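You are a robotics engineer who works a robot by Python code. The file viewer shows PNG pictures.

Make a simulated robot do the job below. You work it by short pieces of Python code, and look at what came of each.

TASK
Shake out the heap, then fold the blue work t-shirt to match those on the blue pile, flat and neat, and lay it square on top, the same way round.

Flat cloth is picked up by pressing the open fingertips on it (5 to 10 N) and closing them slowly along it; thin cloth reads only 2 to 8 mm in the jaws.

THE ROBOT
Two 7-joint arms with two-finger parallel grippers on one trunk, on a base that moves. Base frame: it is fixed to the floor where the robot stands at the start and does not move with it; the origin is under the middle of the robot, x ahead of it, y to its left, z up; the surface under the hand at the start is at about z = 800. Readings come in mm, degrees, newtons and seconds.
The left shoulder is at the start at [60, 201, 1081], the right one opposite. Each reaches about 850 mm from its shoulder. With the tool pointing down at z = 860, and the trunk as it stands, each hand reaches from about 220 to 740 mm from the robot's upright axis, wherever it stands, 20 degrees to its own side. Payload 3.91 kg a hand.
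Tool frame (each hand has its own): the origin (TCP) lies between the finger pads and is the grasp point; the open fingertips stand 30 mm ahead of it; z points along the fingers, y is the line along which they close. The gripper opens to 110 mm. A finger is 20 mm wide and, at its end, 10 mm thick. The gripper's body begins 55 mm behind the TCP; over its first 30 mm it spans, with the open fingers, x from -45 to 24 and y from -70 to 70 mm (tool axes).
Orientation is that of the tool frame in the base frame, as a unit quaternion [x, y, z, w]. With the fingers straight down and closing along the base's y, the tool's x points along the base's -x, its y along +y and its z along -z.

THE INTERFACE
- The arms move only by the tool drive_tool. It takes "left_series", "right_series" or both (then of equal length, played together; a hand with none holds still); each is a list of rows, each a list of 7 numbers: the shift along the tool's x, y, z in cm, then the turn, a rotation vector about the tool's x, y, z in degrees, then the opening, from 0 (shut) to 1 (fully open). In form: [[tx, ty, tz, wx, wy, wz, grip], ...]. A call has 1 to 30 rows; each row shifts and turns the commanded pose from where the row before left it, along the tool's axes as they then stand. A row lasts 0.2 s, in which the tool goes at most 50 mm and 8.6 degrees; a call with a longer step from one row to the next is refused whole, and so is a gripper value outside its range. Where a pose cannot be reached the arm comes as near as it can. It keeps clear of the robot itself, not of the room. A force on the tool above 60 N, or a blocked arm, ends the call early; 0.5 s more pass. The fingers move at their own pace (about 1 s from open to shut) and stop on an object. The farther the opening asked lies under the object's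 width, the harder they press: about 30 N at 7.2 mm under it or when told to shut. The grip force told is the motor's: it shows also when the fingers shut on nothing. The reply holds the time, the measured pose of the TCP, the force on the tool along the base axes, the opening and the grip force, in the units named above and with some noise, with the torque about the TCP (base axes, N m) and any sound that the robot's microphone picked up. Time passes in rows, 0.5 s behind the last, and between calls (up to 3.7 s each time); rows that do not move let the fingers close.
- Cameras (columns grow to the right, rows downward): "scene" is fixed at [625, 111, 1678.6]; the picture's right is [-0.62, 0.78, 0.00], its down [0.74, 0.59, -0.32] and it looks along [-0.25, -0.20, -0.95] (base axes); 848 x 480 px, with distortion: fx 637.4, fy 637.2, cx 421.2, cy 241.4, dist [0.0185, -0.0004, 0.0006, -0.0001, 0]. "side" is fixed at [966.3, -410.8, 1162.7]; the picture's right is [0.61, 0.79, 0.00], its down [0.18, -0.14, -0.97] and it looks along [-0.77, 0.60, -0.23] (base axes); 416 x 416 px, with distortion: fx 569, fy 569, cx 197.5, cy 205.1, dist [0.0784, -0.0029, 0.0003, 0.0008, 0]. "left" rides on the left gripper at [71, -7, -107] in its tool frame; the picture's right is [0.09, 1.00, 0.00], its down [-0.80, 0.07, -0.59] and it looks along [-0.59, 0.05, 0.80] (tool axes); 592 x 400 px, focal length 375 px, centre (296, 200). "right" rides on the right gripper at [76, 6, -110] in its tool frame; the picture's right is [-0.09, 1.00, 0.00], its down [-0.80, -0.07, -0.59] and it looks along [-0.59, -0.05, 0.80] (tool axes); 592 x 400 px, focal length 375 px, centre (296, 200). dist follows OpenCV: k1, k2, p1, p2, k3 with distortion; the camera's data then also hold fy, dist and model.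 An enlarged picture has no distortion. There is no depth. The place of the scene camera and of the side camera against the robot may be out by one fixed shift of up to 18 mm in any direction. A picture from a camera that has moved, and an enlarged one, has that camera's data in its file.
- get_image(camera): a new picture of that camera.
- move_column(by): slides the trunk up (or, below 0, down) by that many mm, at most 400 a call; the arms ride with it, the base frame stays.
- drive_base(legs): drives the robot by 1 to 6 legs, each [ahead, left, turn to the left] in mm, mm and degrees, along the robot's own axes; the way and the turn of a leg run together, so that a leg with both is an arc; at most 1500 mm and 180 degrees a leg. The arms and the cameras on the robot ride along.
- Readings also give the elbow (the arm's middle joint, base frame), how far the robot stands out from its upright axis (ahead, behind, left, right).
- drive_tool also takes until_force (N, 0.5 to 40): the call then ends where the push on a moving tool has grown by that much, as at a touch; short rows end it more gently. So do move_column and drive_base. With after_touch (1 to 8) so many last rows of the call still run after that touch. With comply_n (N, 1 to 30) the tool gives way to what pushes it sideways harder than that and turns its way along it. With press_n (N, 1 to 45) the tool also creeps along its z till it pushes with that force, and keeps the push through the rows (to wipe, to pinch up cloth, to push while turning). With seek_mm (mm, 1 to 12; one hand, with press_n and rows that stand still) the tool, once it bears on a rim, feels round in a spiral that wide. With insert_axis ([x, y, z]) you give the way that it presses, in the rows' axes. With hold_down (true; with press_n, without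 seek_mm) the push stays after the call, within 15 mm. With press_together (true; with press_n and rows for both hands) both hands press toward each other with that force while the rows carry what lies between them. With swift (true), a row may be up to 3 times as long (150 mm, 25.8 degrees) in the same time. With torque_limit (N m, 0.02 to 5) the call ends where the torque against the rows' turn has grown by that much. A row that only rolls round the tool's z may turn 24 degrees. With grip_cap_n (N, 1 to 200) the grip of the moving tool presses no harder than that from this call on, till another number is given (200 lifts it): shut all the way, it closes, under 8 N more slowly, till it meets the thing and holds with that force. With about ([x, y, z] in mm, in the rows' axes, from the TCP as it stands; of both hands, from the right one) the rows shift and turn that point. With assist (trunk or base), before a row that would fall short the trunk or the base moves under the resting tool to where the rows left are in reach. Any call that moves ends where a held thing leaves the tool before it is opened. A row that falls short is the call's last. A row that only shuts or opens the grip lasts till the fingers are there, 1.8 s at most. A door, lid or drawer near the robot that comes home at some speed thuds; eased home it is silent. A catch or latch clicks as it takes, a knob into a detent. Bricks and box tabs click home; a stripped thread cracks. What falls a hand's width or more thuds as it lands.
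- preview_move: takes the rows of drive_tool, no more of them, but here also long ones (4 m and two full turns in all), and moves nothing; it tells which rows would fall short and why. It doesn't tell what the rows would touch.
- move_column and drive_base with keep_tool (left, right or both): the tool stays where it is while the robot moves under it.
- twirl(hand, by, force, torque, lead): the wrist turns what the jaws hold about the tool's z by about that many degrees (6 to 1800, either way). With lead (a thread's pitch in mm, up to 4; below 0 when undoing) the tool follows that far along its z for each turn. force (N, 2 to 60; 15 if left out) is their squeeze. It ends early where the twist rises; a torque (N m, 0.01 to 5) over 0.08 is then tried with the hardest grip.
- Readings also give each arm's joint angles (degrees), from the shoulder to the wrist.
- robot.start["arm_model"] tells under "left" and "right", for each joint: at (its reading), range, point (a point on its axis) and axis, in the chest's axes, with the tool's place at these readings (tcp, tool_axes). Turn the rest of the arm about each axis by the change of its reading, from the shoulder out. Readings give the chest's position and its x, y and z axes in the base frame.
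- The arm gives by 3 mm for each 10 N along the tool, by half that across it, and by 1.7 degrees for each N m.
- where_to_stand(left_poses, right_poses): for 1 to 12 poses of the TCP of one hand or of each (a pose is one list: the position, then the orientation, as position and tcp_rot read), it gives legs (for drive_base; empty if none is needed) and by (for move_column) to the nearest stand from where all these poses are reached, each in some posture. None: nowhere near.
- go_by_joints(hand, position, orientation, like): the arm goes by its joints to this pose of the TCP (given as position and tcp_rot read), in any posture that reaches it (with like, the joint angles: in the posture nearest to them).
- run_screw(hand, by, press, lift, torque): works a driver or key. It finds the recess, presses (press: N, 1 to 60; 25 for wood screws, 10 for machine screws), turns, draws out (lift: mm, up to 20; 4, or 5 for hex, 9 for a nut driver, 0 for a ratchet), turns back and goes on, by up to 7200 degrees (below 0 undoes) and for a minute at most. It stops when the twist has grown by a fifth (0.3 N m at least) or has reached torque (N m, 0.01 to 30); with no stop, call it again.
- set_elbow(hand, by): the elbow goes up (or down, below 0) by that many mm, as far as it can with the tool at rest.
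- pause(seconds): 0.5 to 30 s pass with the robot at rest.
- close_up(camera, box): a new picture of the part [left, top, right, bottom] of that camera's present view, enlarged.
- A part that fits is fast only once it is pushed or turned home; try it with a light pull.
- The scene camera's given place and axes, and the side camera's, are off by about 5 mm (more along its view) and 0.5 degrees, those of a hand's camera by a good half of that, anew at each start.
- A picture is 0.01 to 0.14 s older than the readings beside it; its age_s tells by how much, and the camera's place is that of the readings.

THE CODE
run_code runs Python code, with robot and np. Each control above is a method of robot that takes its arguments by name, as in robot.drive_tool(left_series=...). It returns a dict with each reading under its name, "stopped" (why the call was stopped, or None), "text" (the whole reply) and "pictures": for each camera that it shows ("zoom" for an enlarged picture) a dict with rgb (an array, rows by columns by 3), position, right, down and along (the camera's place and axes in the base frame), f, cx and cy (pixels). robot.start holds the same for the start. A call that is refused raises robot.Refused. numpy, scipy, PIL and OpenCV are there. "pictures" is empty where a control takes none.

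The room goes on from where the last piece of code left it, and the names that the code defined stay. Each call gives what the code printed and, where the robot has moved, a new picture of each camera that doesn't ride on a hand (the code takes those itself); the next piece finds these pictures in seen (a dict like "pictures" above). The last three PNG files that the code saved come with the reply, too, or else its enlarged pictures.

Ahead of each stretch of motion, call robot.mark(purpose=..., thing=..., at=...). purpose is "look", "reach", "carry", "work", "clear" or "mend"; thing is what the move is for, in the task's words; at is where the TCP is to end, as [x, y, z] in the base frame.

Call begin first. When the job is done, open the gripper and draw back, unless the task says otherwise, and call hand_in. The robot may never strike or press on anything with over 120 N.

Request:
begin()

```text
The code runs in /workdir/runs/start0.
t: 0.0
left_position: [333.1, 177.1, 1177.3]
left_tcp_rot: [0.0, 1.0, -0.001, -0.001]
left_force: [0.0, 0.0, 0.0]
left_torque: [0.0, 0.0, 0.0]
left_finger_gap: 110.0
left_grip_force: 0.1
left_joint angles: [71.7, -20.3, 78.0, 102.6, -0.1, 83.8, 5.2]
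left_elbow: [23.0, 206.0, 1417.0]
right_position: [360.9, -109.6, 1132.4]
right_tcp_rot: [0.0, 1.0, 0.0, -0.001]
right_force: [0.0, 0.0, 0.0]
right_torque: [0.0, 0.0, 0.0]
right_finger_gap: 110.0
right_grip_force: 0.1
right_joint angles: [-22.6, 10.3, 8.7, 102.9, -19.0, 78.3, 37.1]
right_elbow: [116.0, -294.0, 1401.0]
trunk travel left (down, up): [-525.0, 65.0]
robot x, y, heading: [0.2, 0.9, -0.0]
stands out: [410.0, 290.0, 290.0, 370.0]
chest position: [1.1, -0.1, 1080.8]
chest axes: [[1.0, 0.0, -0.001], [0.0, 1.0, 0.0001], [0.001, -0.0001, 1.0]]
at 0 s; pictures: scene, side
```

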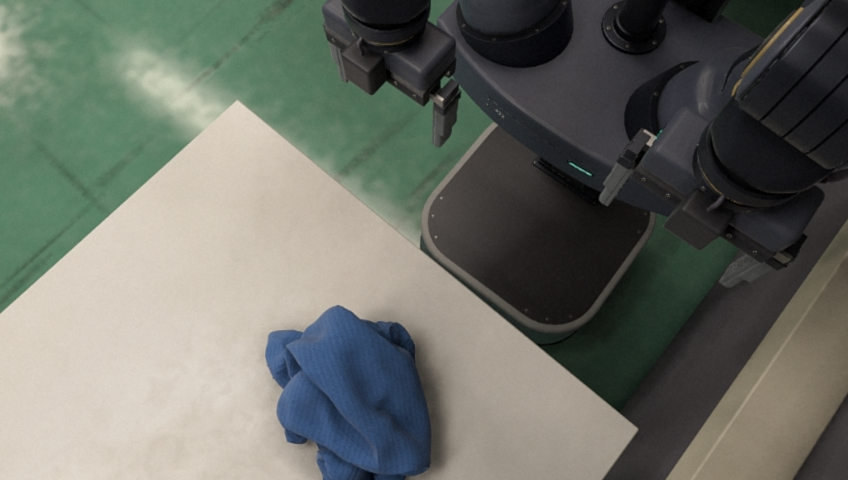

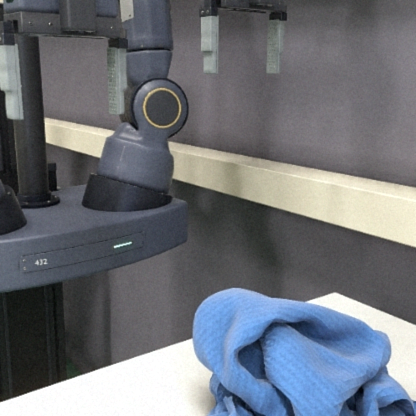

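```python
from PIL import Image
import cv2
print(robot.start.keys())
P={}
for c in ['scene','side','left','right']:
    r=robot.get_image(camera=c)
    p=r['pictures'][c]; P[c]=p
    print(c,{k:v for k,v in p.items() if k!='rgb'})
for c in ['left','right']:
    Image.fromarray(P[c]['rgb']).resize((1184,800),Image.LANCZOS).save(c+'.png')
print(robot.start['arm_model'])
```

```text
dict_keys(['stopped', 'text', 't', 'left_position', 'left_tcp_rot', 'left_force', 'left_torque', 'left_finger_gap', 'left_grip_force', 'left_joint angles', 'left_elbow', 'right_position', 'right_tcp_rot', 'right_force', 'right_torque', 'right_finger_gap', 'right_grip_force', 'right_joint angles', 'right_elbow', 'trunk travel left (down, up)', 'robot x, y, heading', 'stands out', 'chest position', 'chest axes', 'pictures', 'arm_model'])
scene {'position': array([ 625. ,  111. , 1678.6]), 'right': array([-0.623 ,  0.7822,  0.    ]), 'down': array([ 0.74  ,  0.5893, -0.3242]), 'along': array([-0.2536, -0.2019, -0.946 ]), 'f': 637.4, 'cx': 421.2, 'cy': 241.4, 'fy': 637.2, 'dist': array([ 0.0185, -0.0004,  0.0006, -0.0001,  0.    ]), 'model': 'radial', 'age_s': 0.026}
side {'position': array([ 966.3, -410.8, 1162.7]), 'right': array([0.612 , 0.7908, 0.    ]), 'down': array([ 0.1827, -0.1414, -0.9729]), 'along': array([-0.7694,  0.5955, -0.231 ]), 'f': 569.0, 'cx': 197.5, 'cy': 205.1, 'fy': 569.0, 'dist': array([ 0.0784, -0.0029,  0.0003,  0.0008,  0.    ]), 'model': 'radial', 'age_s': 0.048}
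left {'position': array([ 261.5,  170.9, 1284.8]), 'right': array([-0.0855,  0.9963, -0.0021]), 'down': array([0.8026, 0.0701, 0.5926]), 'along': array([ 0.5905,  0.0489, -0.8056]), 'f': 375.0, 'cx': 296.0, 'cy': 200.0, 'age_s': 0.028}
right {'position': array([ 285.4, -103.7, 1243.4]), 'right': array([ 0.0902,  0.9959, -0.0012]), 'down': array([ 0.8021, -0.0718,  0.5929]), 'along': array([ 0.5904, -0.0544, -0.8053]), 'f': 375.0, 'cx': 296.0, 'cy': 200.0, 'age_s': 0.038}
{'left': {'at': [71.67, -20.26, 77.99, 102.57, -0.1, 83.76, 5.25], 'range': [[-129.0, 129.0], [-84.0, 118.0], [-147.0, 147.0], [2.0, 152.0], [-164.0, 164.0], [-115.0, 115.0], [-172.0, 172.0]], 'point': [[59.0, 146.3, -150.9], [58.9, 201.5, 0.3], [47.7, 202.8, 101.0], [21.7, 205.9, 336.2], [120.6, 196.8, 325.4], [330.6, 177.5, 302.4], [330.6, 177.4, 232.4]], 'axis': [[-0.001, 0.343, 0.9394], [-0.9492, 0.2954, -0.1088], [0.1099, -0.013, -0.9939], [0.0911, 0.9958, -0.0029], [-0.99, 0.0909, 0.1083], [0.0913, 0.9958, -0.0012], [-0.0004, 0.0013, 1.0]], 'slides': [False, False, False, False, False, False, False], 'tcp': [330.7, 177.3, 97.4], 'tool_axes': [[-1.0, -0.0002, -0.0004], [-0.0002, 1.0, -0.0013], [0.0004, -0.0013, -1.0]]}, 'right': {'at': [-22.58, 10.35, 8.71, 102.92, -19.0, 78.33, 37.05], 'range': [[-129.0, 129.0], [-84.0, 118.0], [-147.0, 147.0], [2.0, 152.0], [-164.0, 164.0], [-115.0, 115.0], [-172.0, 172.0]], 'point': [[59.0, -146.2, -150.9], [58.9, -201.3, 0.3], [75.6, -229.0, 96.4], [114.6, -293.4, 320.7], [192.6, -234.5, 300.5], [358.5, -109.3, 257.6], [358.5, -109.4, 187.6]], 'axis': [[0.001, 0.3428, -0.9394], [-0.3842, 0.8674, 0.3162], [0.1649, -0.2725, 0.9479], [-0.5174, 0.7944, 0.3183], [0.7816, 0.5901, -0.2023], [-0.6027, 0.798, -0.0006], [0.0003, -0.0005, -1.0]], 'slides': [False, False, False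, False, False, False, False], 'tcp': [358.5, -109.4, 52.6], 'tool_axes': [[-1.0, -0.0001, -0.0003], [-0.0001, 1.0, -0.0005], [0.0003, -0.0005, -1.0]]}}
at 0 s; pictures: left.png, right.png
```

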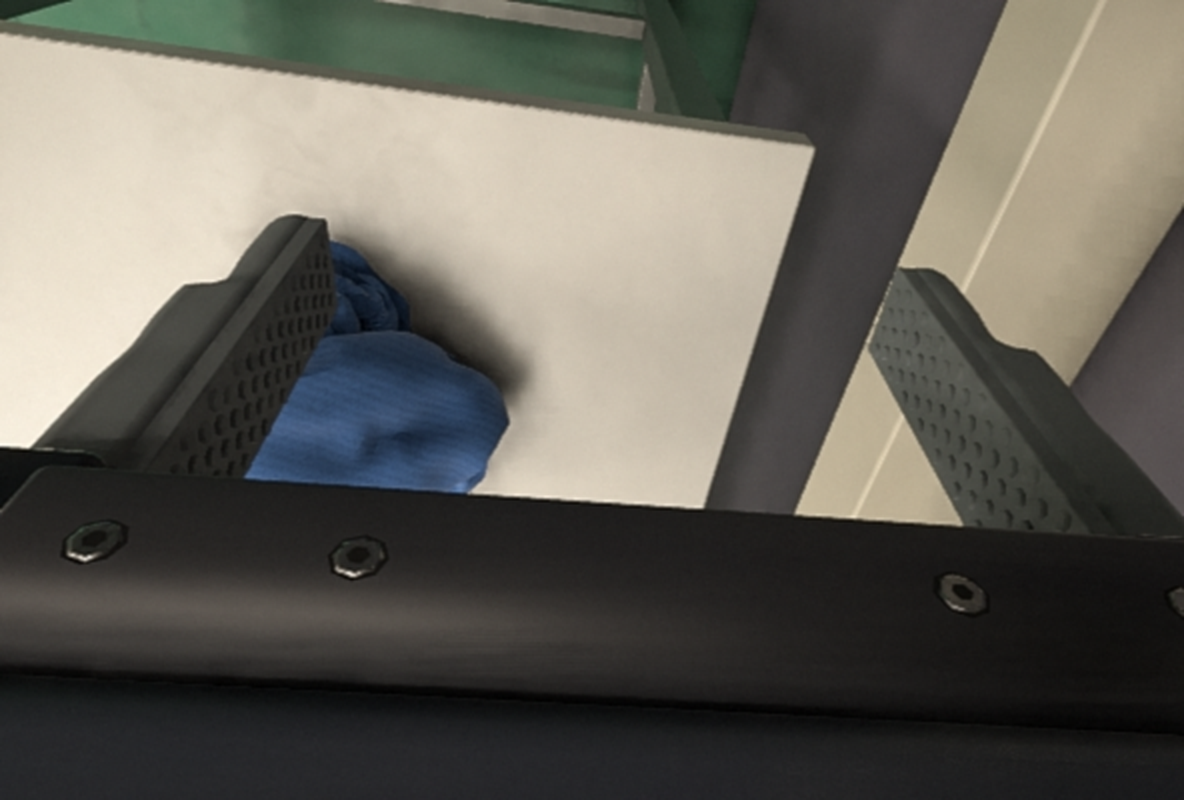

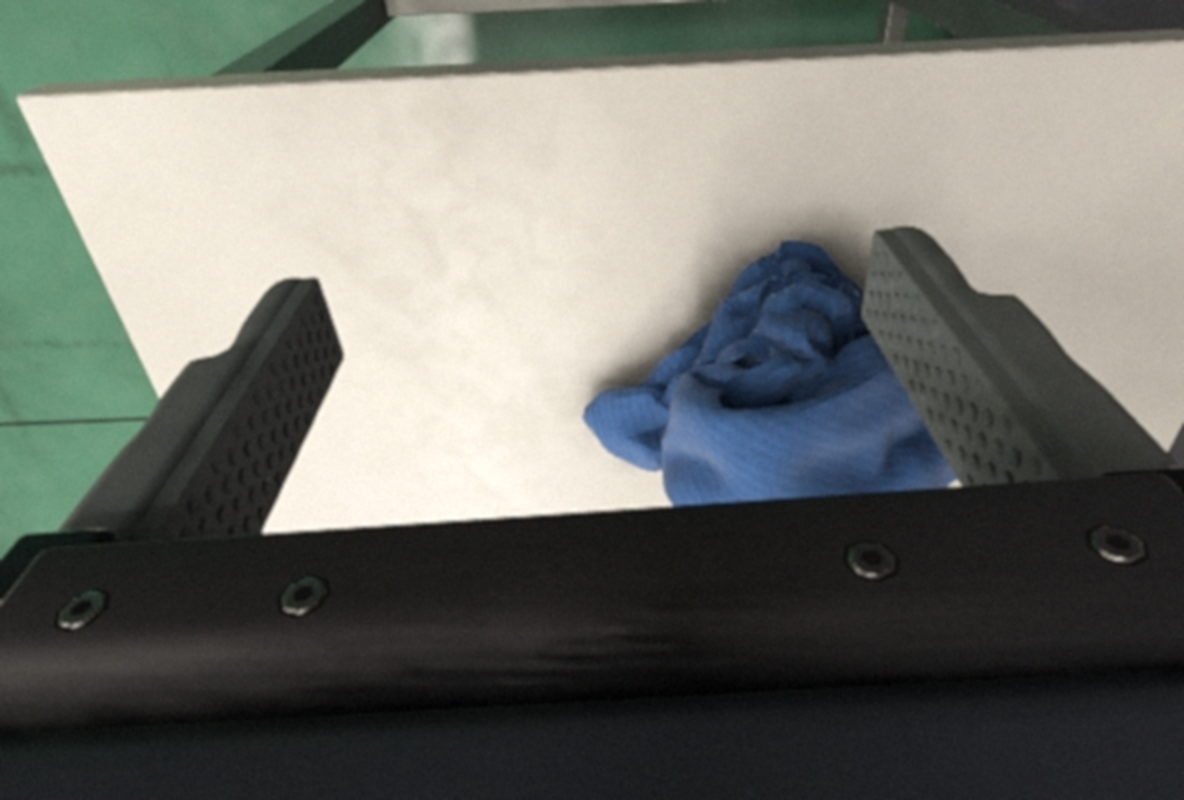

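```python
from scipy.spatial.transform import Rotation as R
from PIL import ImageDraw
def proj(p,X):
    X=np.asarray(X,float); d=X-p['position']
    z=d@p['along']; x=(d@p['right'])/z; y=(d@p['down'])/z
    if p.get('dist') is not None:
        k1,k2,p1,p2,k3=p['dist']; r2=x*x+y*y; s=1+k1*r2+k2*r2*r2+k3*r2**3
        x,y=x*s+2*p1*x*y+p2*(r2+2*x*x), y*s+p1*(r2+2*y*y)+2*p2*x*y
    u=p['cx']+p['f']*x; v=p['cy']+p.get('fy',p['f'])*y
    u=np.where(z>0,u,-1e4); v=np.where(z>0,v,-1e4)
    return np.stack([u,v],-1)
def ray(p,u,v):
    x=(u-p['cx'])/p['f']; y=(v-p['cy'])/p.get('fy',p['f'])
    if p.get('dist') is not None:
        q=cv2.undistortPoints(np.array([[[x,y]]],float),np.eye(3),np.array(p['dist'],float))[0,0]; x,y=q
    d=p['along']+x*p['right']+y*p['down']; return d/np.linalg.norm(d)
def unp(p,u,v,z=800):
    d=ray(p,u,v); return p['position']+d*(z-p['position'][2])/d[2]
def tri(obs):
    A=np.zeros((3,3)); b=np.zeros(3)
    for p,u,v in obs:
        d=ray(p,u,v); M=np.eye(3)-np.outer(d,d); A+=M; b+=M@p['position']
    X=np.linalg.solve(A,b)
    return X,[np.round(proj(p,X)-[u,v],1) for p,u,v in obs]
def plan(p,name=None,xr=(200,1100),yr=(-700,500),z=800,s=1.0,grid=100):
    xs=np.arange(xr[1],xr[0],-1/s); ys=np.arange(yr[1],yr[0],-1/s)
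    X,Y=np.meshgrid(xs,ys,indexing='ij')
    uv=proj(p,np.stack([X,Y,np.full_like(X,z)],-1)).astype(np.float32)
    im=cv2.remap(np.ascontiguousarray(p['rgb']),uv[...,0],uv[...,1],cv2.INTER_CUBIC)
    if name:
        I=Image.fromarray(im); D=ImageDraw.Draw(I,'RGBA')
        if grid:
            for x in range(int(np.ceil(xr[0]/grid))*grid,xr[1],grid):
                D.line([(0,(xr[1]-x)*s),(I.size[0],(xr[1]-x)*s)],fill=(255,0,0,60)); D.text((2,(xr[1]-x)*s),'x%d'%x,fill=(255,0,0,255))
            for y in range(int(np.ceil(yr[0]/grid))*grid,yr[1],grid):
                D.line([((yr[1]-y)*s,0),((yr[1]-y)*s,I.size[1])],fill=(255,0,0,60)); D.text(((yr[1]-y)*s+2,2),'y%d'%y,fill=(255,0,0,255))
        I.save(name)
    return im
print(unp(P['scene'],237,100),unp(P['scene'],638,429),unp(P['scene'],0,313),unp(P['scene'],604,479))
print(unp(P['left'],407,74),unp(P['right'],9,49))
print(tri([(P['scene'],237,100),(P['right'],9,49)]),tri([(P['scene'],638,429),(P['left'],407,74),(P['side'],336,293)]))
plan(P['scene'],'plan.png')
robot.close_up(camera='scene',box=[230,280,470,480])
```

```text
[ 385.92489238 -449.77164349  800.        ] [415.89670899 310.05112158 800.        ] [ 836.95700678 -469.59582075  800.        ] [495.73948033 308.87383602 800.        ]
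[404.00701688 325.3338463  800.        ] [ 369.72875827 -438.52072316  800.        ]
(array([ 376.65149946, -470.59178475,  762.17669107]), [array([1.1, 1.6]), array([-2.8, -0. ])]) (array([407.41296112, 316.67629044, 800.342094  ]), [array([ 7.8, -2. ]), array([-7.3,  2.1]), array([2.7, 1.4])])
at 0 s; pictures: plan.png
```

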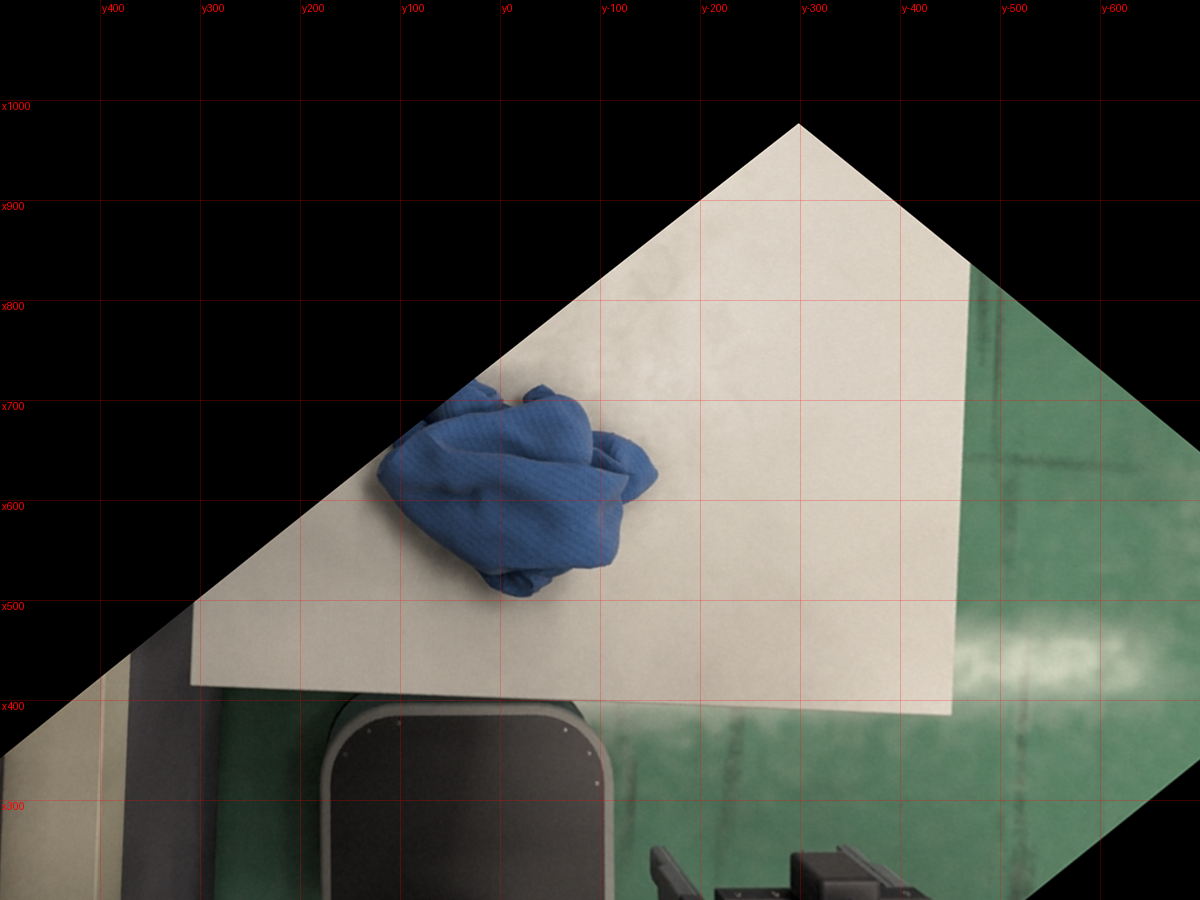

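```python
S=P['scene']
print('floor line',unp(S,722,278,0),unp(S,625,400,0))
# duct edges: intersect planes from two cameras
def line_from(pa,a1,a2,pb,b1,b2):
    n1=np.cross(ray(pa,*a1),ray(pa,*a2)); n2=np.cross(ray(pb,*b1),ray(pb,*b2))
    d=np.cross(n1,n2); d/=np.linalg.norm(d)
    A=np.array([n1,n2,[1,0,0]]); b=np.array([n1@pa['position'],n2@pb['position'],400])
    return np.linalg.solve(A,b),d
print(line_from(S,(666,479),(847,220),P['side'],(172,178),(415,246)))
print(line_from(S,(690,479),(847,254),P['side'],(172,150),(415,197)))
z=robot.close_up(camera='scene',box=[230,280,470,480])['pictures']['zoom']; Image.fromarray(z['rgb']).save('a.png')
z=robot.close_up(camera='side',box=[180,260,416,416])['pictures']['zoom']; Image.fromarray(z['rgb']).save('b.png')
z=robot.close_up(camera='right',box=[270,100,500,260])['pictures']['zoom']; Image.fromarray(z['rgb']).save('c.png')
print({k:v for k,v in z.items() if k!='rgb'},z['rgb'].shape)
```

```text
floor line [-252.47405297  457.98774371    0.        ] [185.65599102 427.53461389   0.        ]
(array([400.        , 341.22384607, 909.41565511]), array([-0.99921036,  0.03964811,  0.00258519]))
(array([400.        , 339.31384202, 981.38815198]), array([-0.99877709,  0.04891181, -0.00720802]))
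{'position': array([ 285.4, -103.7, 1243.4]), 'right': array([ 0.0902,  0.9959, -0.0012]), 'down': array([ 0.8021, -0.0718,  0.5929]), 'along': array([ 0.5904, -0.0544, -0.8053]), 'f': 937.5, 'cx': 73.5, 'cy': 250.0, 'age_s': 0.038} (400, 592, 3)
at 0 s; pictures: a.png, b.png, c.png
```

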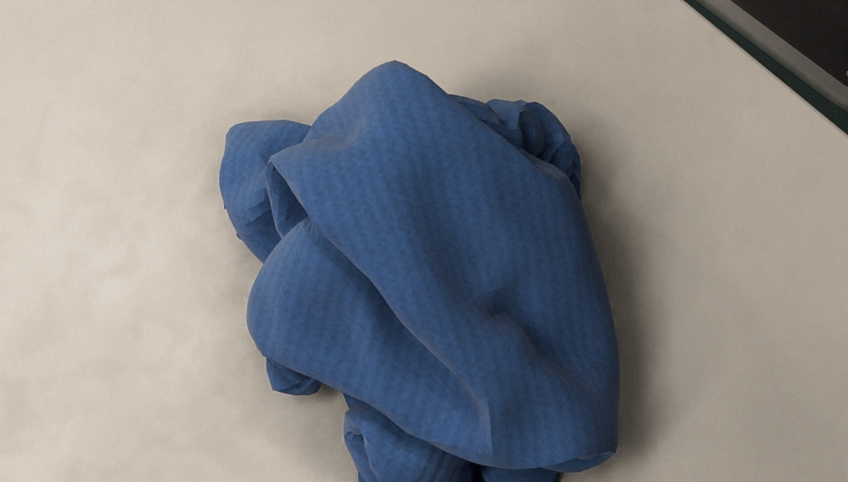

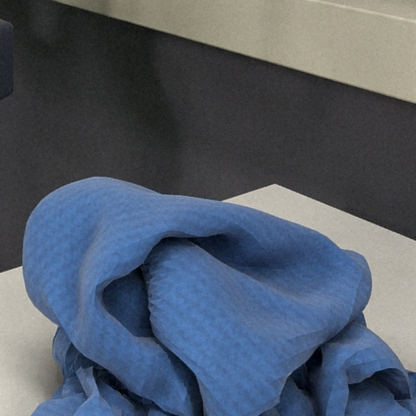

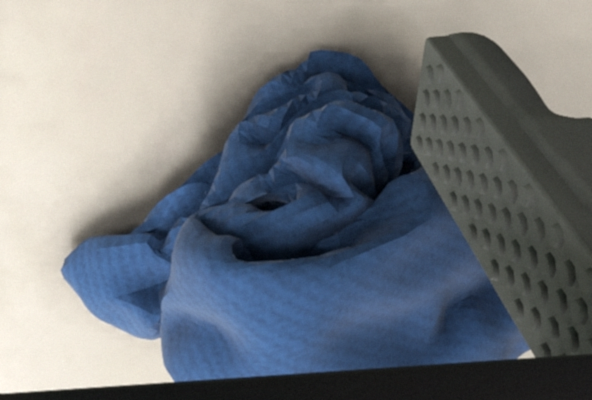

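```python
from scipy.spatial.transform import Slerp
ST=dict(robot.start)
GR={'left':1.0,'right':1.0}
def upd(r):
    for k,v in r.items():
        if k not in('pictures','text'): ST[k]=v
    return r
def pose(h): return np.array(ST[h+'_position'],float),R.from_quat(ST[h+'_tcp_rot'])
DOWN=R.from_quat([0,1,0,0])
def ori(yaw=0,pitch=0,roll=0):
    # yaw about base z; pitch>0: fingers point forward (before yaw); roll>0: fingers point left (before yaw)
    return R.from_euler('z',yaw,degrees=True)*R.from_euler('x',roll,degrees=True)*R.from_euler('y',-pitch,degrees=True)*DOWN
def rows_from(h,poses):
    p,r=pose(h); out=[]
    for (q,s,g) in poses:
        out.append([*(r.inv().apply(np.asarray(q,float)-p)/10),*(r.inv()*s).as_rotvec(degrees=True),float(np.clip(g,0,1))]); p,r=np.asarray(q,float),s
    return [[float(x) for x in o] for o in out]
def path(h,wps,n=None,step=40,astep=7.5,smooth=True):
    # wps: list of (pos,rot,grip); returns list of poses, evenly timed
    p,r=pose(h); Ps=[p]; Rs=[r]; Gs=[GR[h]]
    for w in wps:
        Ps.append(Ps[-1] if w[0] is None else np.asarray(w[0],float)); Rs.append(Rs[-1] if w[1] is None else w[1]); Gs.append(Gs[-1] if len(w)<3 or w[2] is None else w[2])
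    T=[0]
    for i in range(1,len(Ps)):
        T.append(T[-1]+max(np.linalg.norm(Ps[i]-Ps[i-1])/step,np.degrees((Rs[i-1].inv()*Rs[i]).magnitude())/astep,1e-3))
    T=np.array(T); need=int(np.ceil(T[-1]-1e-6))
    if n is None: n=max(need,1)
    ts=np.linspace(0,T[-1],n+1)[1:]
    Ps=np.array(Ps); sl=Slerp(T,R.concatenate(Rs))
    return [(np.array([np.interp(t,T,Ps[:,k]) for k in range(3)]),sl(min(t,T[-1])),np.interp(t,T,Gs)) for t in ts]
def brief(r):
    s='t %.1f stop=%s'%(r['t'],r['stopped'])
    for h in('left','right'):
        p,q=pose(h)
        s+='\n %s p=%s z=%s y=%s F=%s gap=%s j=%s el=%s'%(h,p,np.round(q.apply([0,0,1]),2),np.round(q.apply([0,1,0]),2),ST[h+'_force'],ST[h+'_finger_gap'],np.round(ST[h+'_joint angles']).astype(int).tolist(),ST[h+'_elbow'])
    print(s)
def play(L=None,Rr=None,quiet=False,**kw):
    n=len(L or Rr); r=None
    rl=rows_from('left',L) if L else None; rr=rows_from('right',Rr) if Rr else None
    for i in range(0,n,30):
        a={}
        if L: a['left_series']=rl[i:i+30]
        if Rr: a['right_series']=rr[i:i+30]
        r=upd(robot.drive_tool(**a,**kw))
        if r['stopped']: break
    if L: GR['left']=L[-1][2]
    if Rr: GR['right']=Rr[-1][2]
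    if not quiet: brief(r)
    return r
def plan2(left=None,right=None,n=None,**k):
    if n is None: n=max(len(path(h,w,**k)) for h,w in(('left',left),('right',right)) if w)
    return (path('left',left,n,**k) if left else None),(path('right',right,n,**k) if right else None)
def go(left=None,right=None,n=None,step=40,astep=7.5,**kw):
    L,Rr=plan2(left,right,n,step=step,astep=astep); return play(L,Rr,**kw)
def prev(left=None,right=None,n=None,**k):
    L,Rr=plan2(left,right,n,**k); a={}
    if L and len(L)>30 or Rr and len(Rr)>30: L,Rr=plan2(left,right,30,**k)
    if L: a['left_series']=rows_from('left',L)
    if Rr: a['right_series']=rows_from('right',Rr)
    r=robot.preview_move(**a); print(r['text']); return r
def snap(c,name=None,sc=2,rot=False):
    p=robot.get_image(camera=c)['pictures'][c]; P[c]=p
    if name:
        I=Image.fromarray(p['rgb']); I=I.resize((int(I.size[0]*sc),int(I.size[1]*sc)),Image.LANCZOS)
        if rot: I=I.rotate(180)
        I.save(name)
    return p
def zoom(c,box,name):
    z=robot.close_up(camera=c,box=box)['pictures']['zoom']; Image.fromarray(z['rgb']).save(name); return z
w=[([540,-110,1230],ori(0,28),1)]
prev(right=w)
```

```text
every row is in reach
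at 0 s; pictures: scene, side
```

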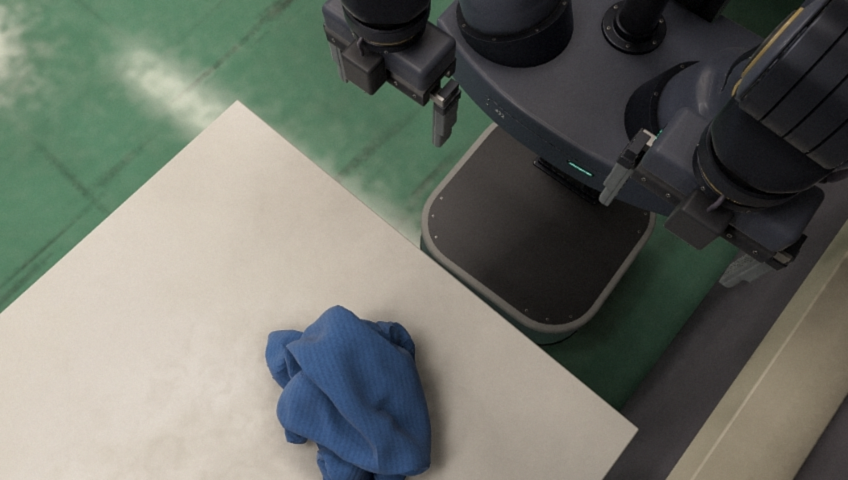

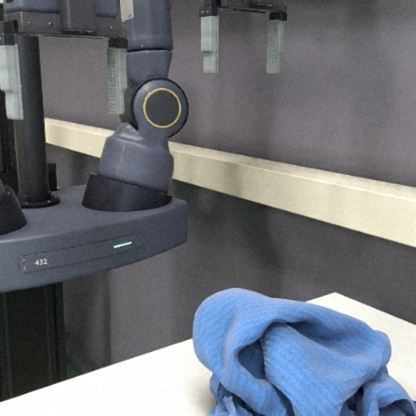

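```python
robot.mark(purpose='look',thing='blue pile',at=[540,-110,1230])
go(right=w)
p=snap('right','a.png',rot=True); P['look1']=p
plan(p,'plan.png',xr=(500,2200),yr=(-900,700),s=0.6)
```

```text
t 2.4 stop=None
 left p=[ 332.9  177.3 1177.2] z=[-0. -0. -1.] y=[-0.  1. -0.] F=[0.1, 0.1, -0.1] gap=110.0 j=[72, -20, 78, 103, 0, 84, 5] el=[23.0, 206.0, 1417.0]
 right p=[ 538.5 -109.9 1230.9] z=[ 0.47 -0.   -0.88] y=[ 0.  1. -0.] F=[-0.2, -0.1, 0.0] gap=110.0 j=[-23, 21, 6, 76, -34, 69, 32] el=[171.0, -265.0, 1394.0]
at 2 s; pictures: scene, side, a.png, plan.png
```

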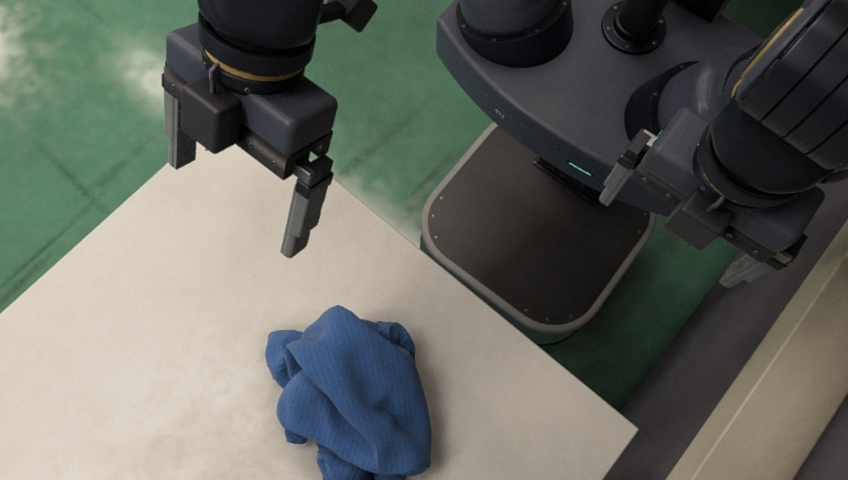

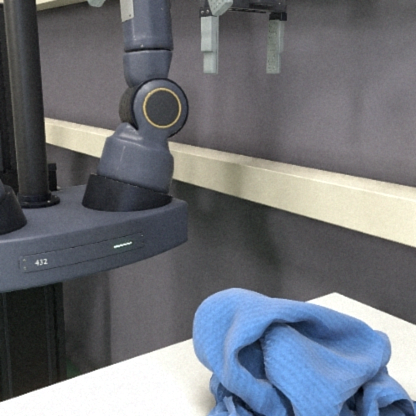

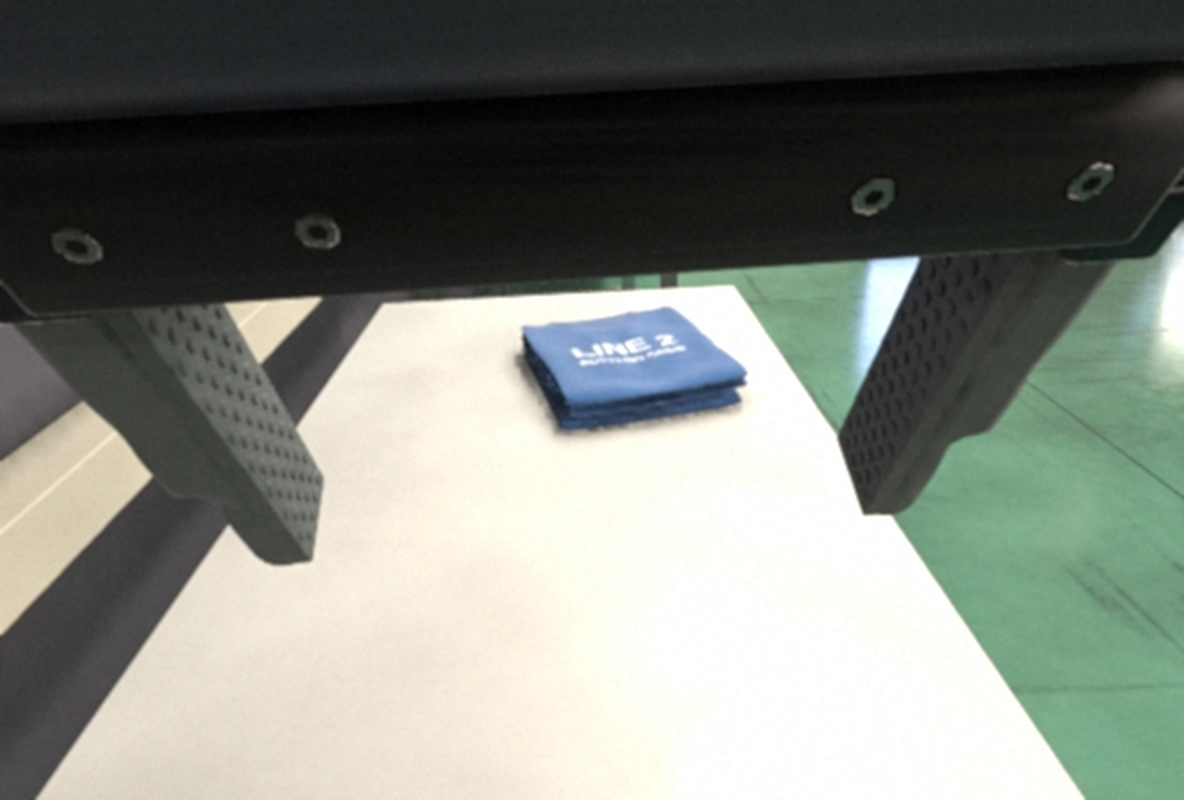

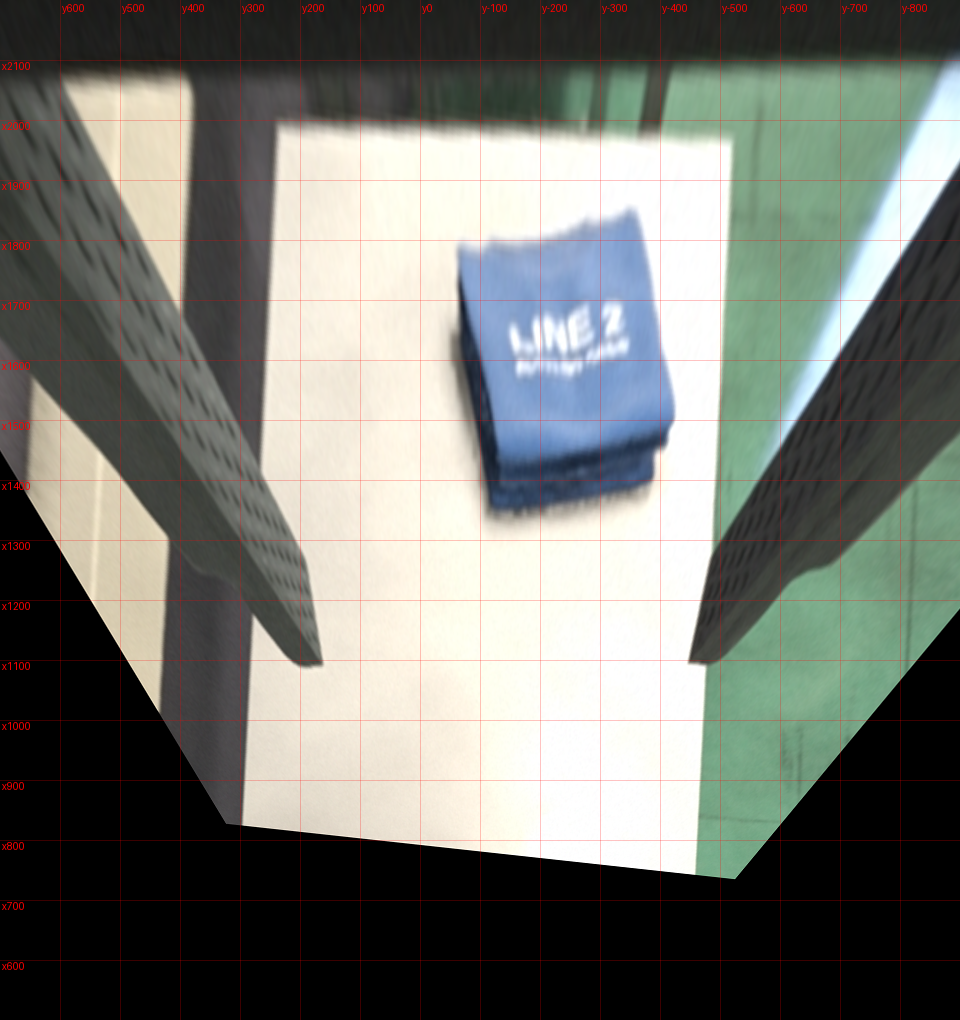

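```python
z=zoom('right',[205,175,345,260],'a.png'); Image.fromarray(z['rgb']).rotate(180).resize((1184,800),Image.LANCZOS).save('a.png'); P['pile1']=z
plan(z,'plan.png',xr=(1250,1850),yr=(-500,50),z=850,s=1.6,grid=50)
```

```text
at 2 s; pictures: a.png, plan.png
```

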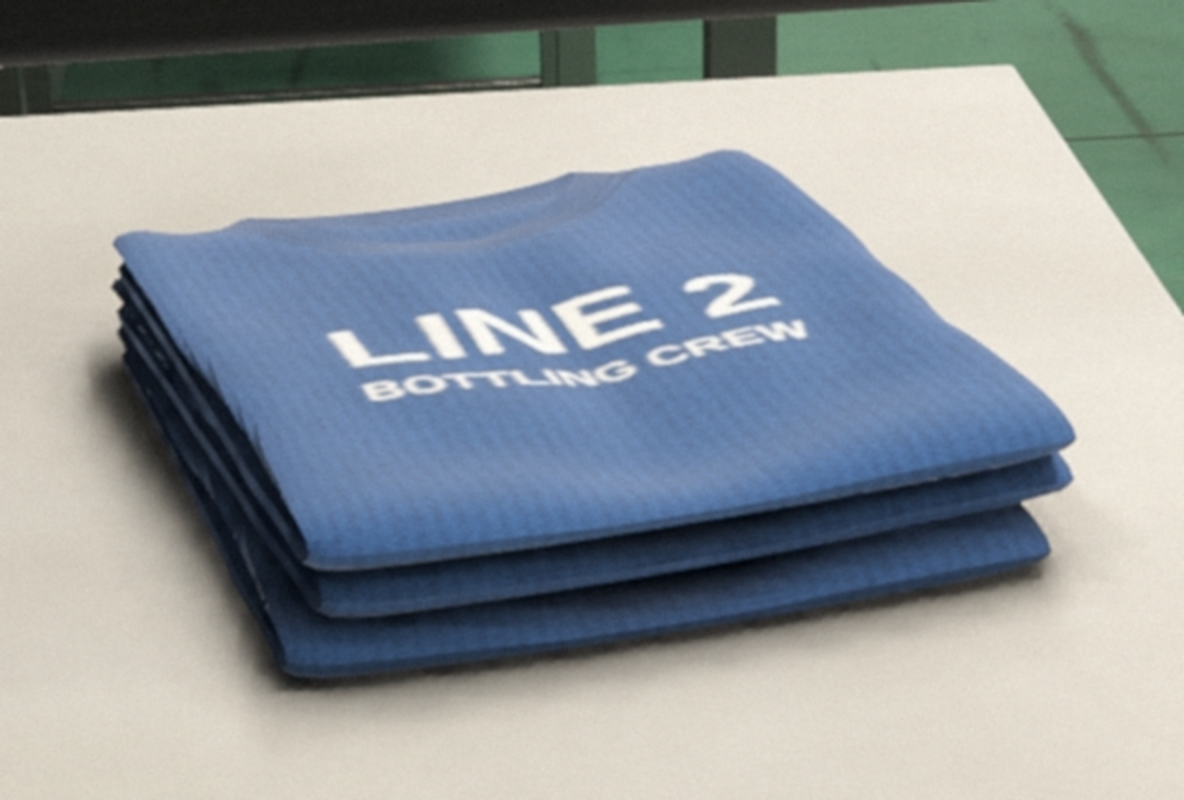

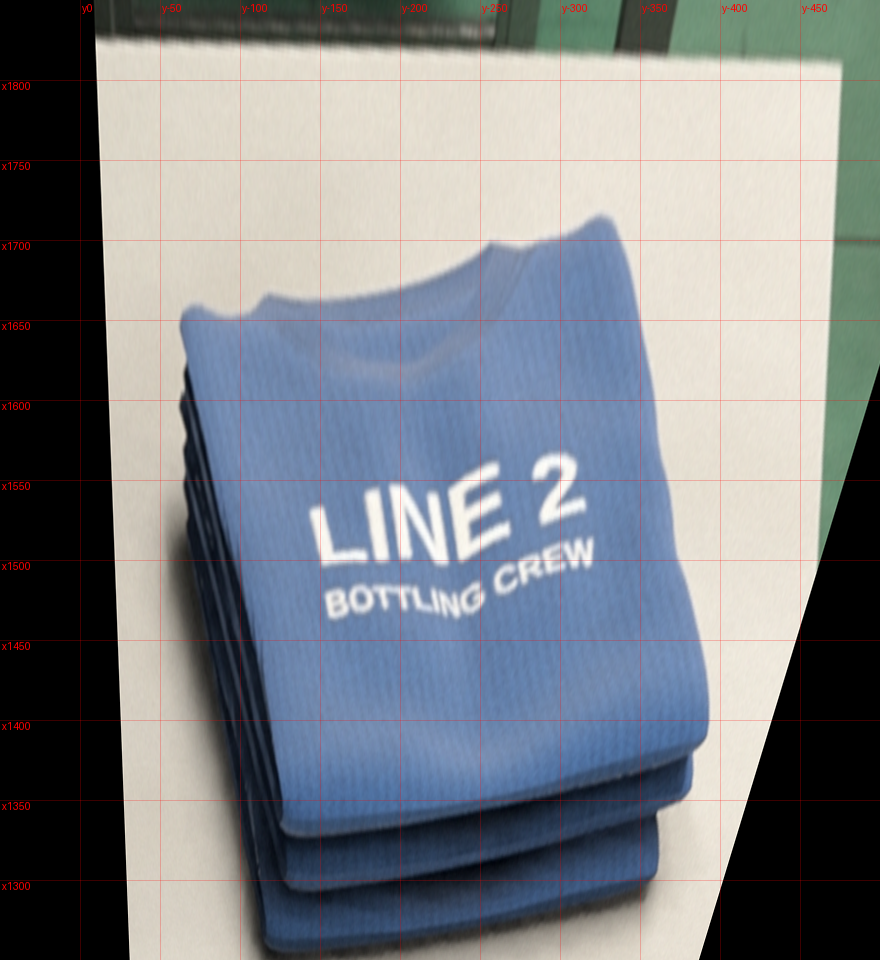

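```python
def enh(rgb,g=0.7):
    a=(rgb/255.)**g; return (a*255).astype(np.uint8)
def zoomE(c,box,name,sc=1.4,g=0.75,rot=False):
    z=robot.close_up(camera=c,box=box)['pictures']['zoom']; I=Image.fromarray(enh(z['rgb'],g)); I=I.resize((int(I.size[0]*sc),int(I.size[1]*sc)),Image.LANCZOS)
    if rot: I=I.rotate(180)
    I.save(name); return z
za=zoomE('scene',[255,300,425,396],'a.png')
zb=zoomE('scene',[265,384,435,480],'b.png')
zc=zoomE('side',[186,280,326,416],'c.png',sc=2)
```

```text
at 2 s; pictures: a.png, b.png, c.png
```

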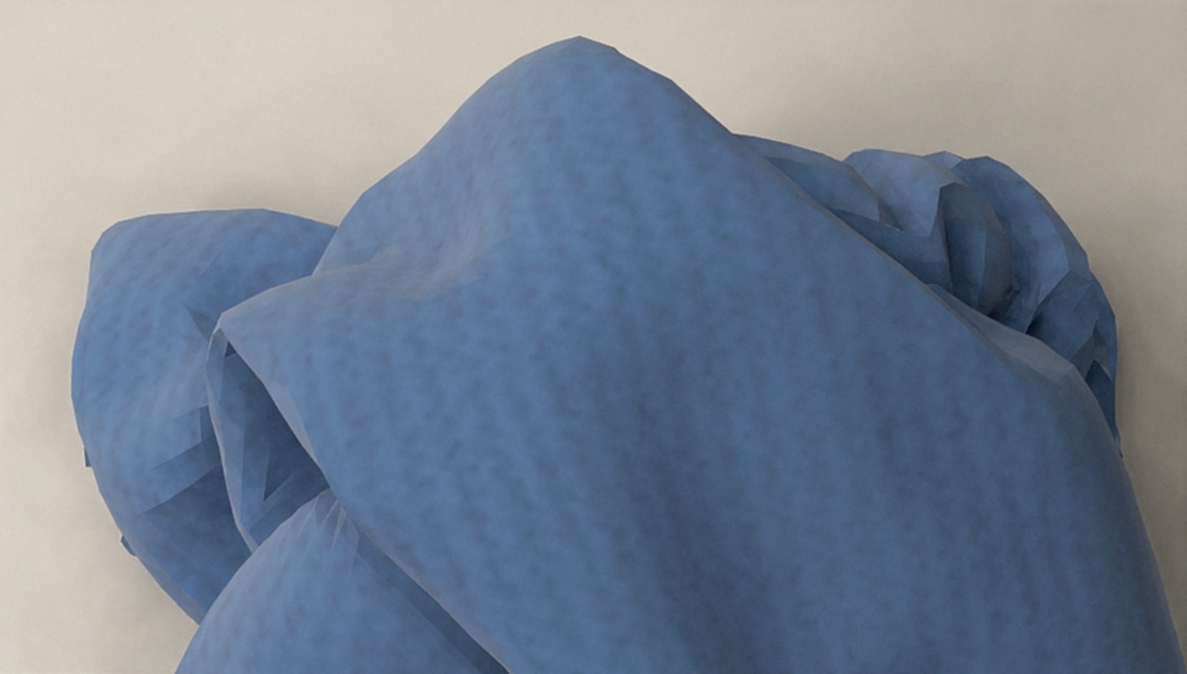

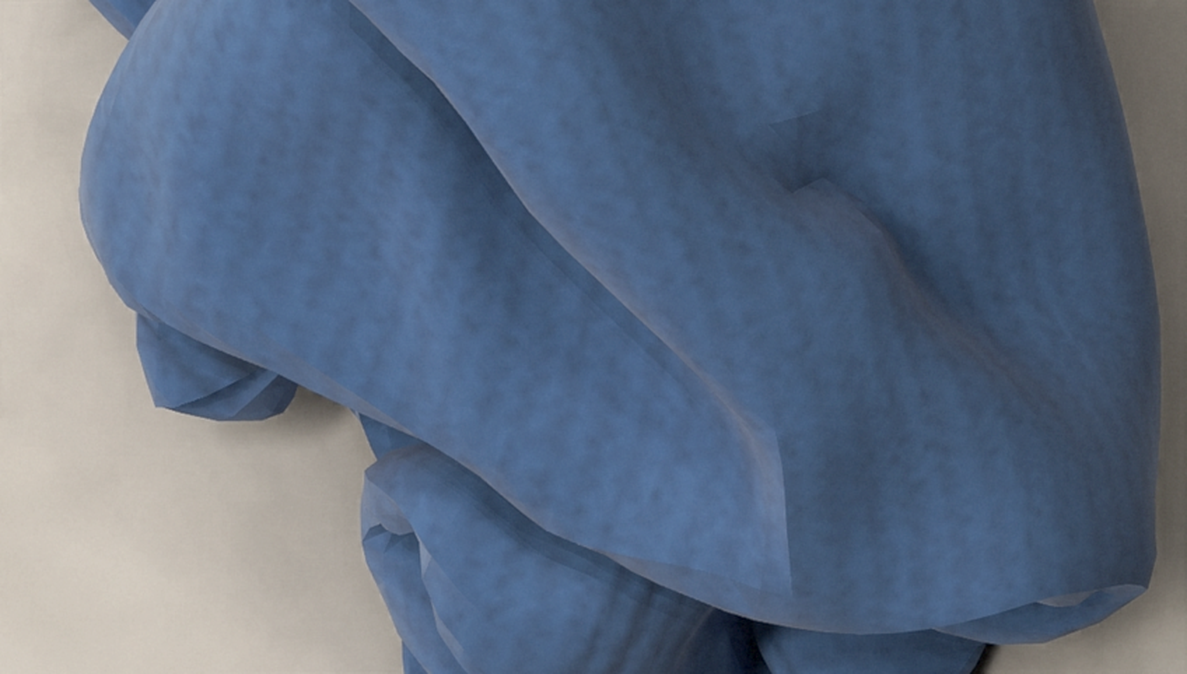

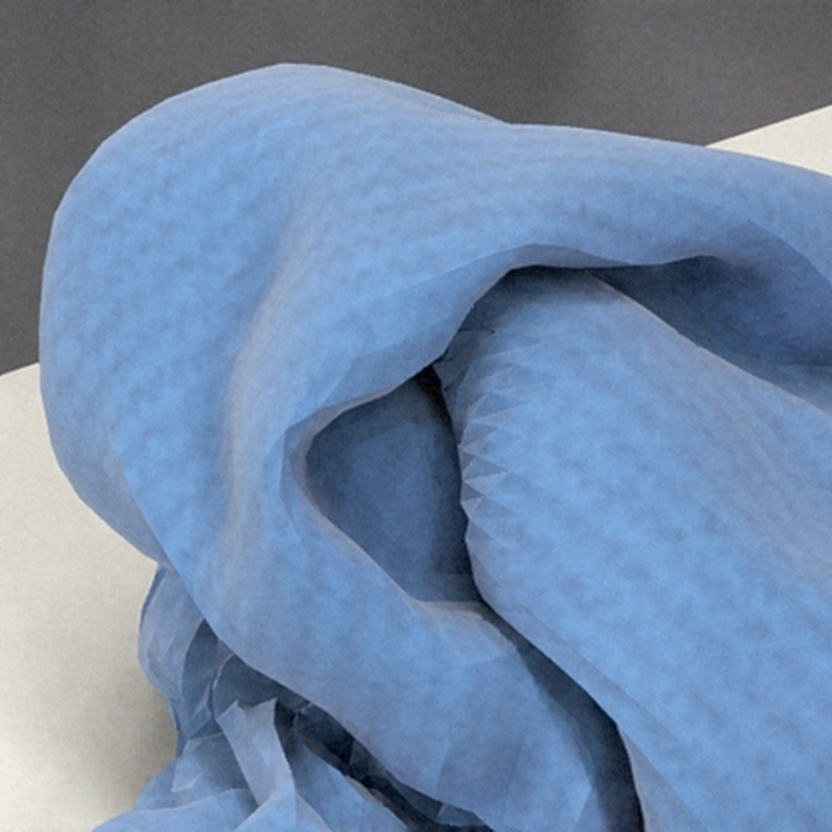

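```python
za=zoomE('scene',[350,425,450,480],'a.png')
zb=zoomE('left',[150,140,280,250],'b.png',sc=2)
zc=zoomE('side',[300,300,416,416],'c.png',sc=2)
print(tri([(P['scene'],429.5,467.5),(P['side'],388,335)]))
print(tri([(P['scene'],429.5,467.5),(P['left'],254,210)]))
```

```text
(array([625.18617023, 123.82734125, 870.88222281]), [array([0. , 0.1]), array([-0.1, -0. ])])
(array([625.71478708, 129.87186419, 821.19846512]), [array([3. , 3.2]), array([-3.4, -0.6])])
at 2 s; pictures: a.png, b.png, c.png
```

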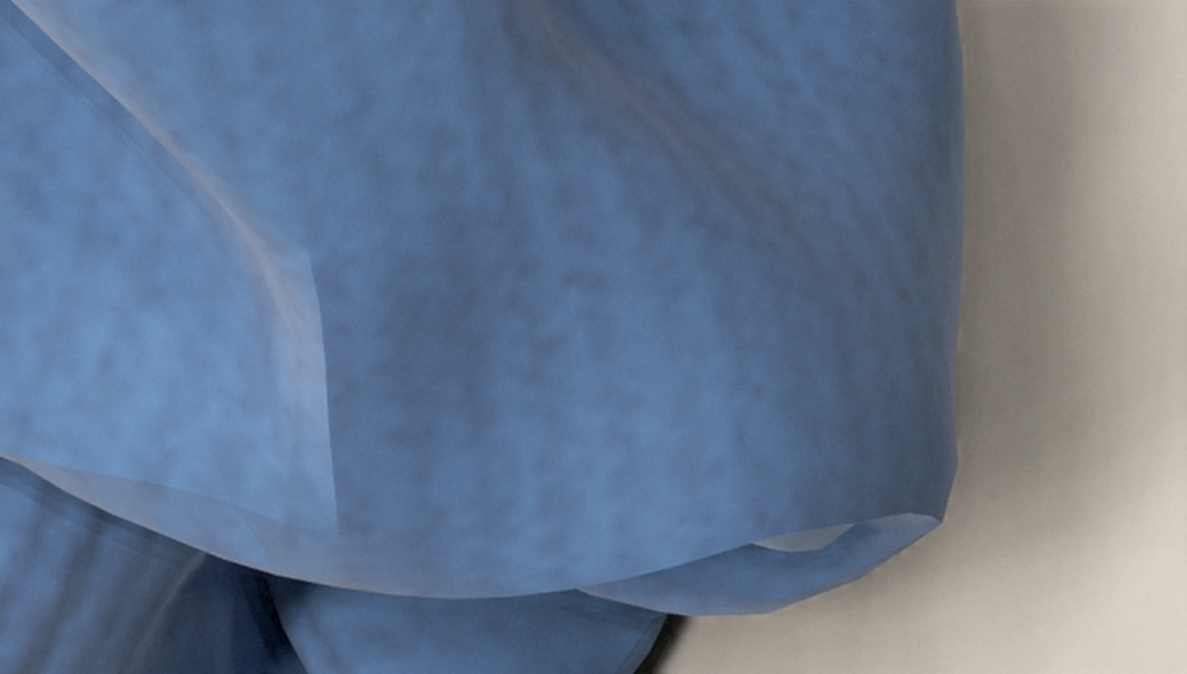

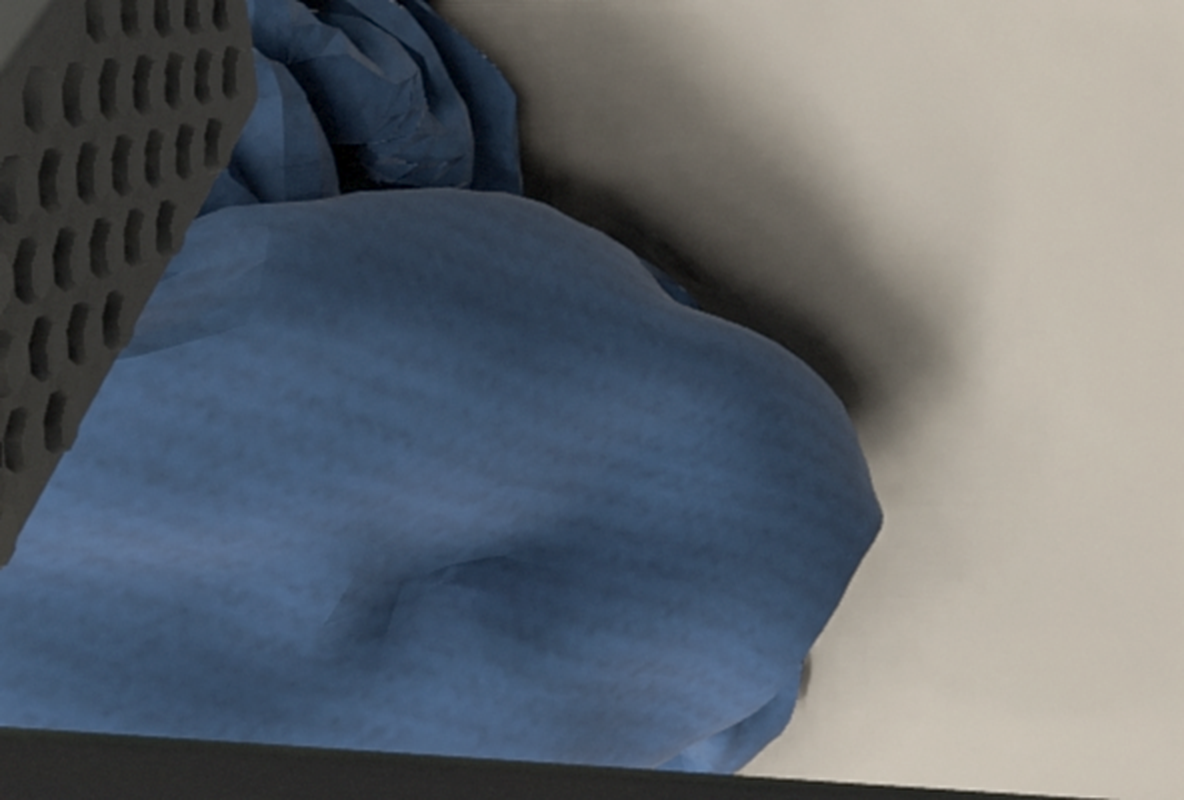

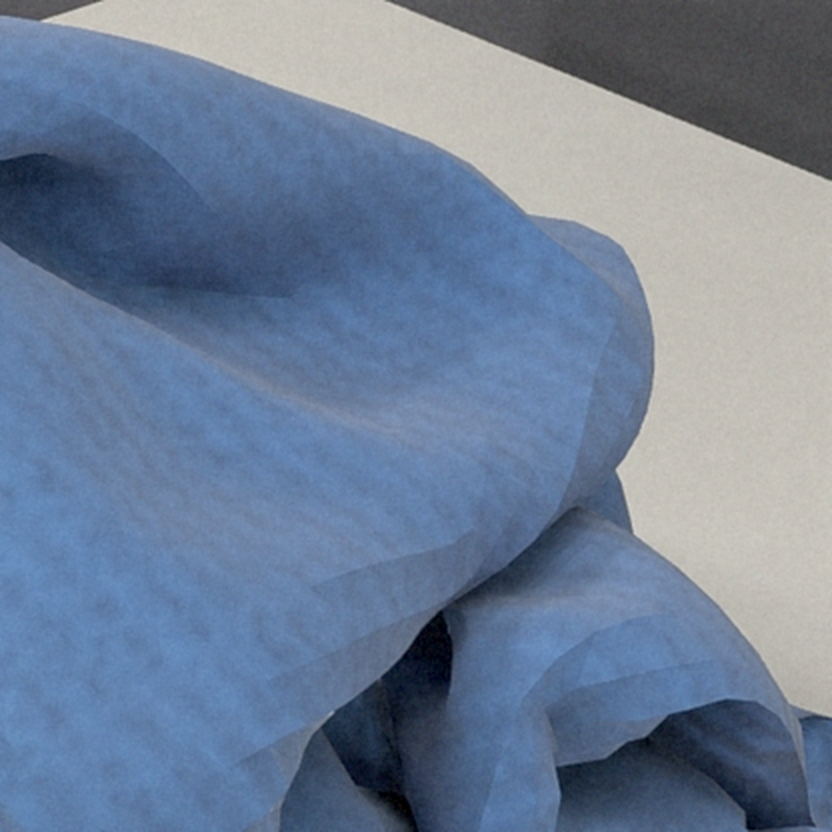

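```python
def epi(pa,pts,pb,name,box=None,zs=np.arange(800,1001,20),sc=3):
    I=Image.fromarray(enh(pb['rgb'])).resize((pb['rgb'].shape[1]*sc,pb['rgb'].shape[0]*sc),Image.LANCZOS); D=ImageDraw.Draw(I)
    cols=['red','yellow','lime','magenta','cyan','orange','white']
    for i,(u,v) in enumerate(pts):
        q=np.array([proj(pb,unp(pa,u,v,z)) for z in zs])*sc
        D.line([tuple(a) for a in q],fill=cols[i%7])
        for a,z in zip(q,zs): D.ellipse([a[0]-2,a[1]-2,a[0]+2,a[1]+2],fill=cols[i%7]); D.text((a[0]+4,a[1]-4),str(int(z)),fill=cols[i%7])
    if box: I=I.crop([b*sc for b in box])
    I.save(name)
pts=[(286.5,345.8),(305,375),(325,397),(341,414),(375,446),(338,306)]
epi(P['scene'],pts,P['side'],'a.png',box=[170,250,416,416],sc=4)
for q in pts: print(q,unp(P['scene'],*q,920))
```

```text
(286.5, 345.8) [624.14285183 -94.44872496 920.        ]
(305, 375) [635.94794605 -54.30849816 920.        ]
(325, 397) [640.23417984 -19.34584027 920.        ]
(341, 414) [643.08040819   7.63447556 920.        ]
(375, 446) [645.54794383  60.61998431 920.        ]
(338, 306) [549.53584728 -78.28310876 920.        ]
at 2 s; pictures: a.png
```

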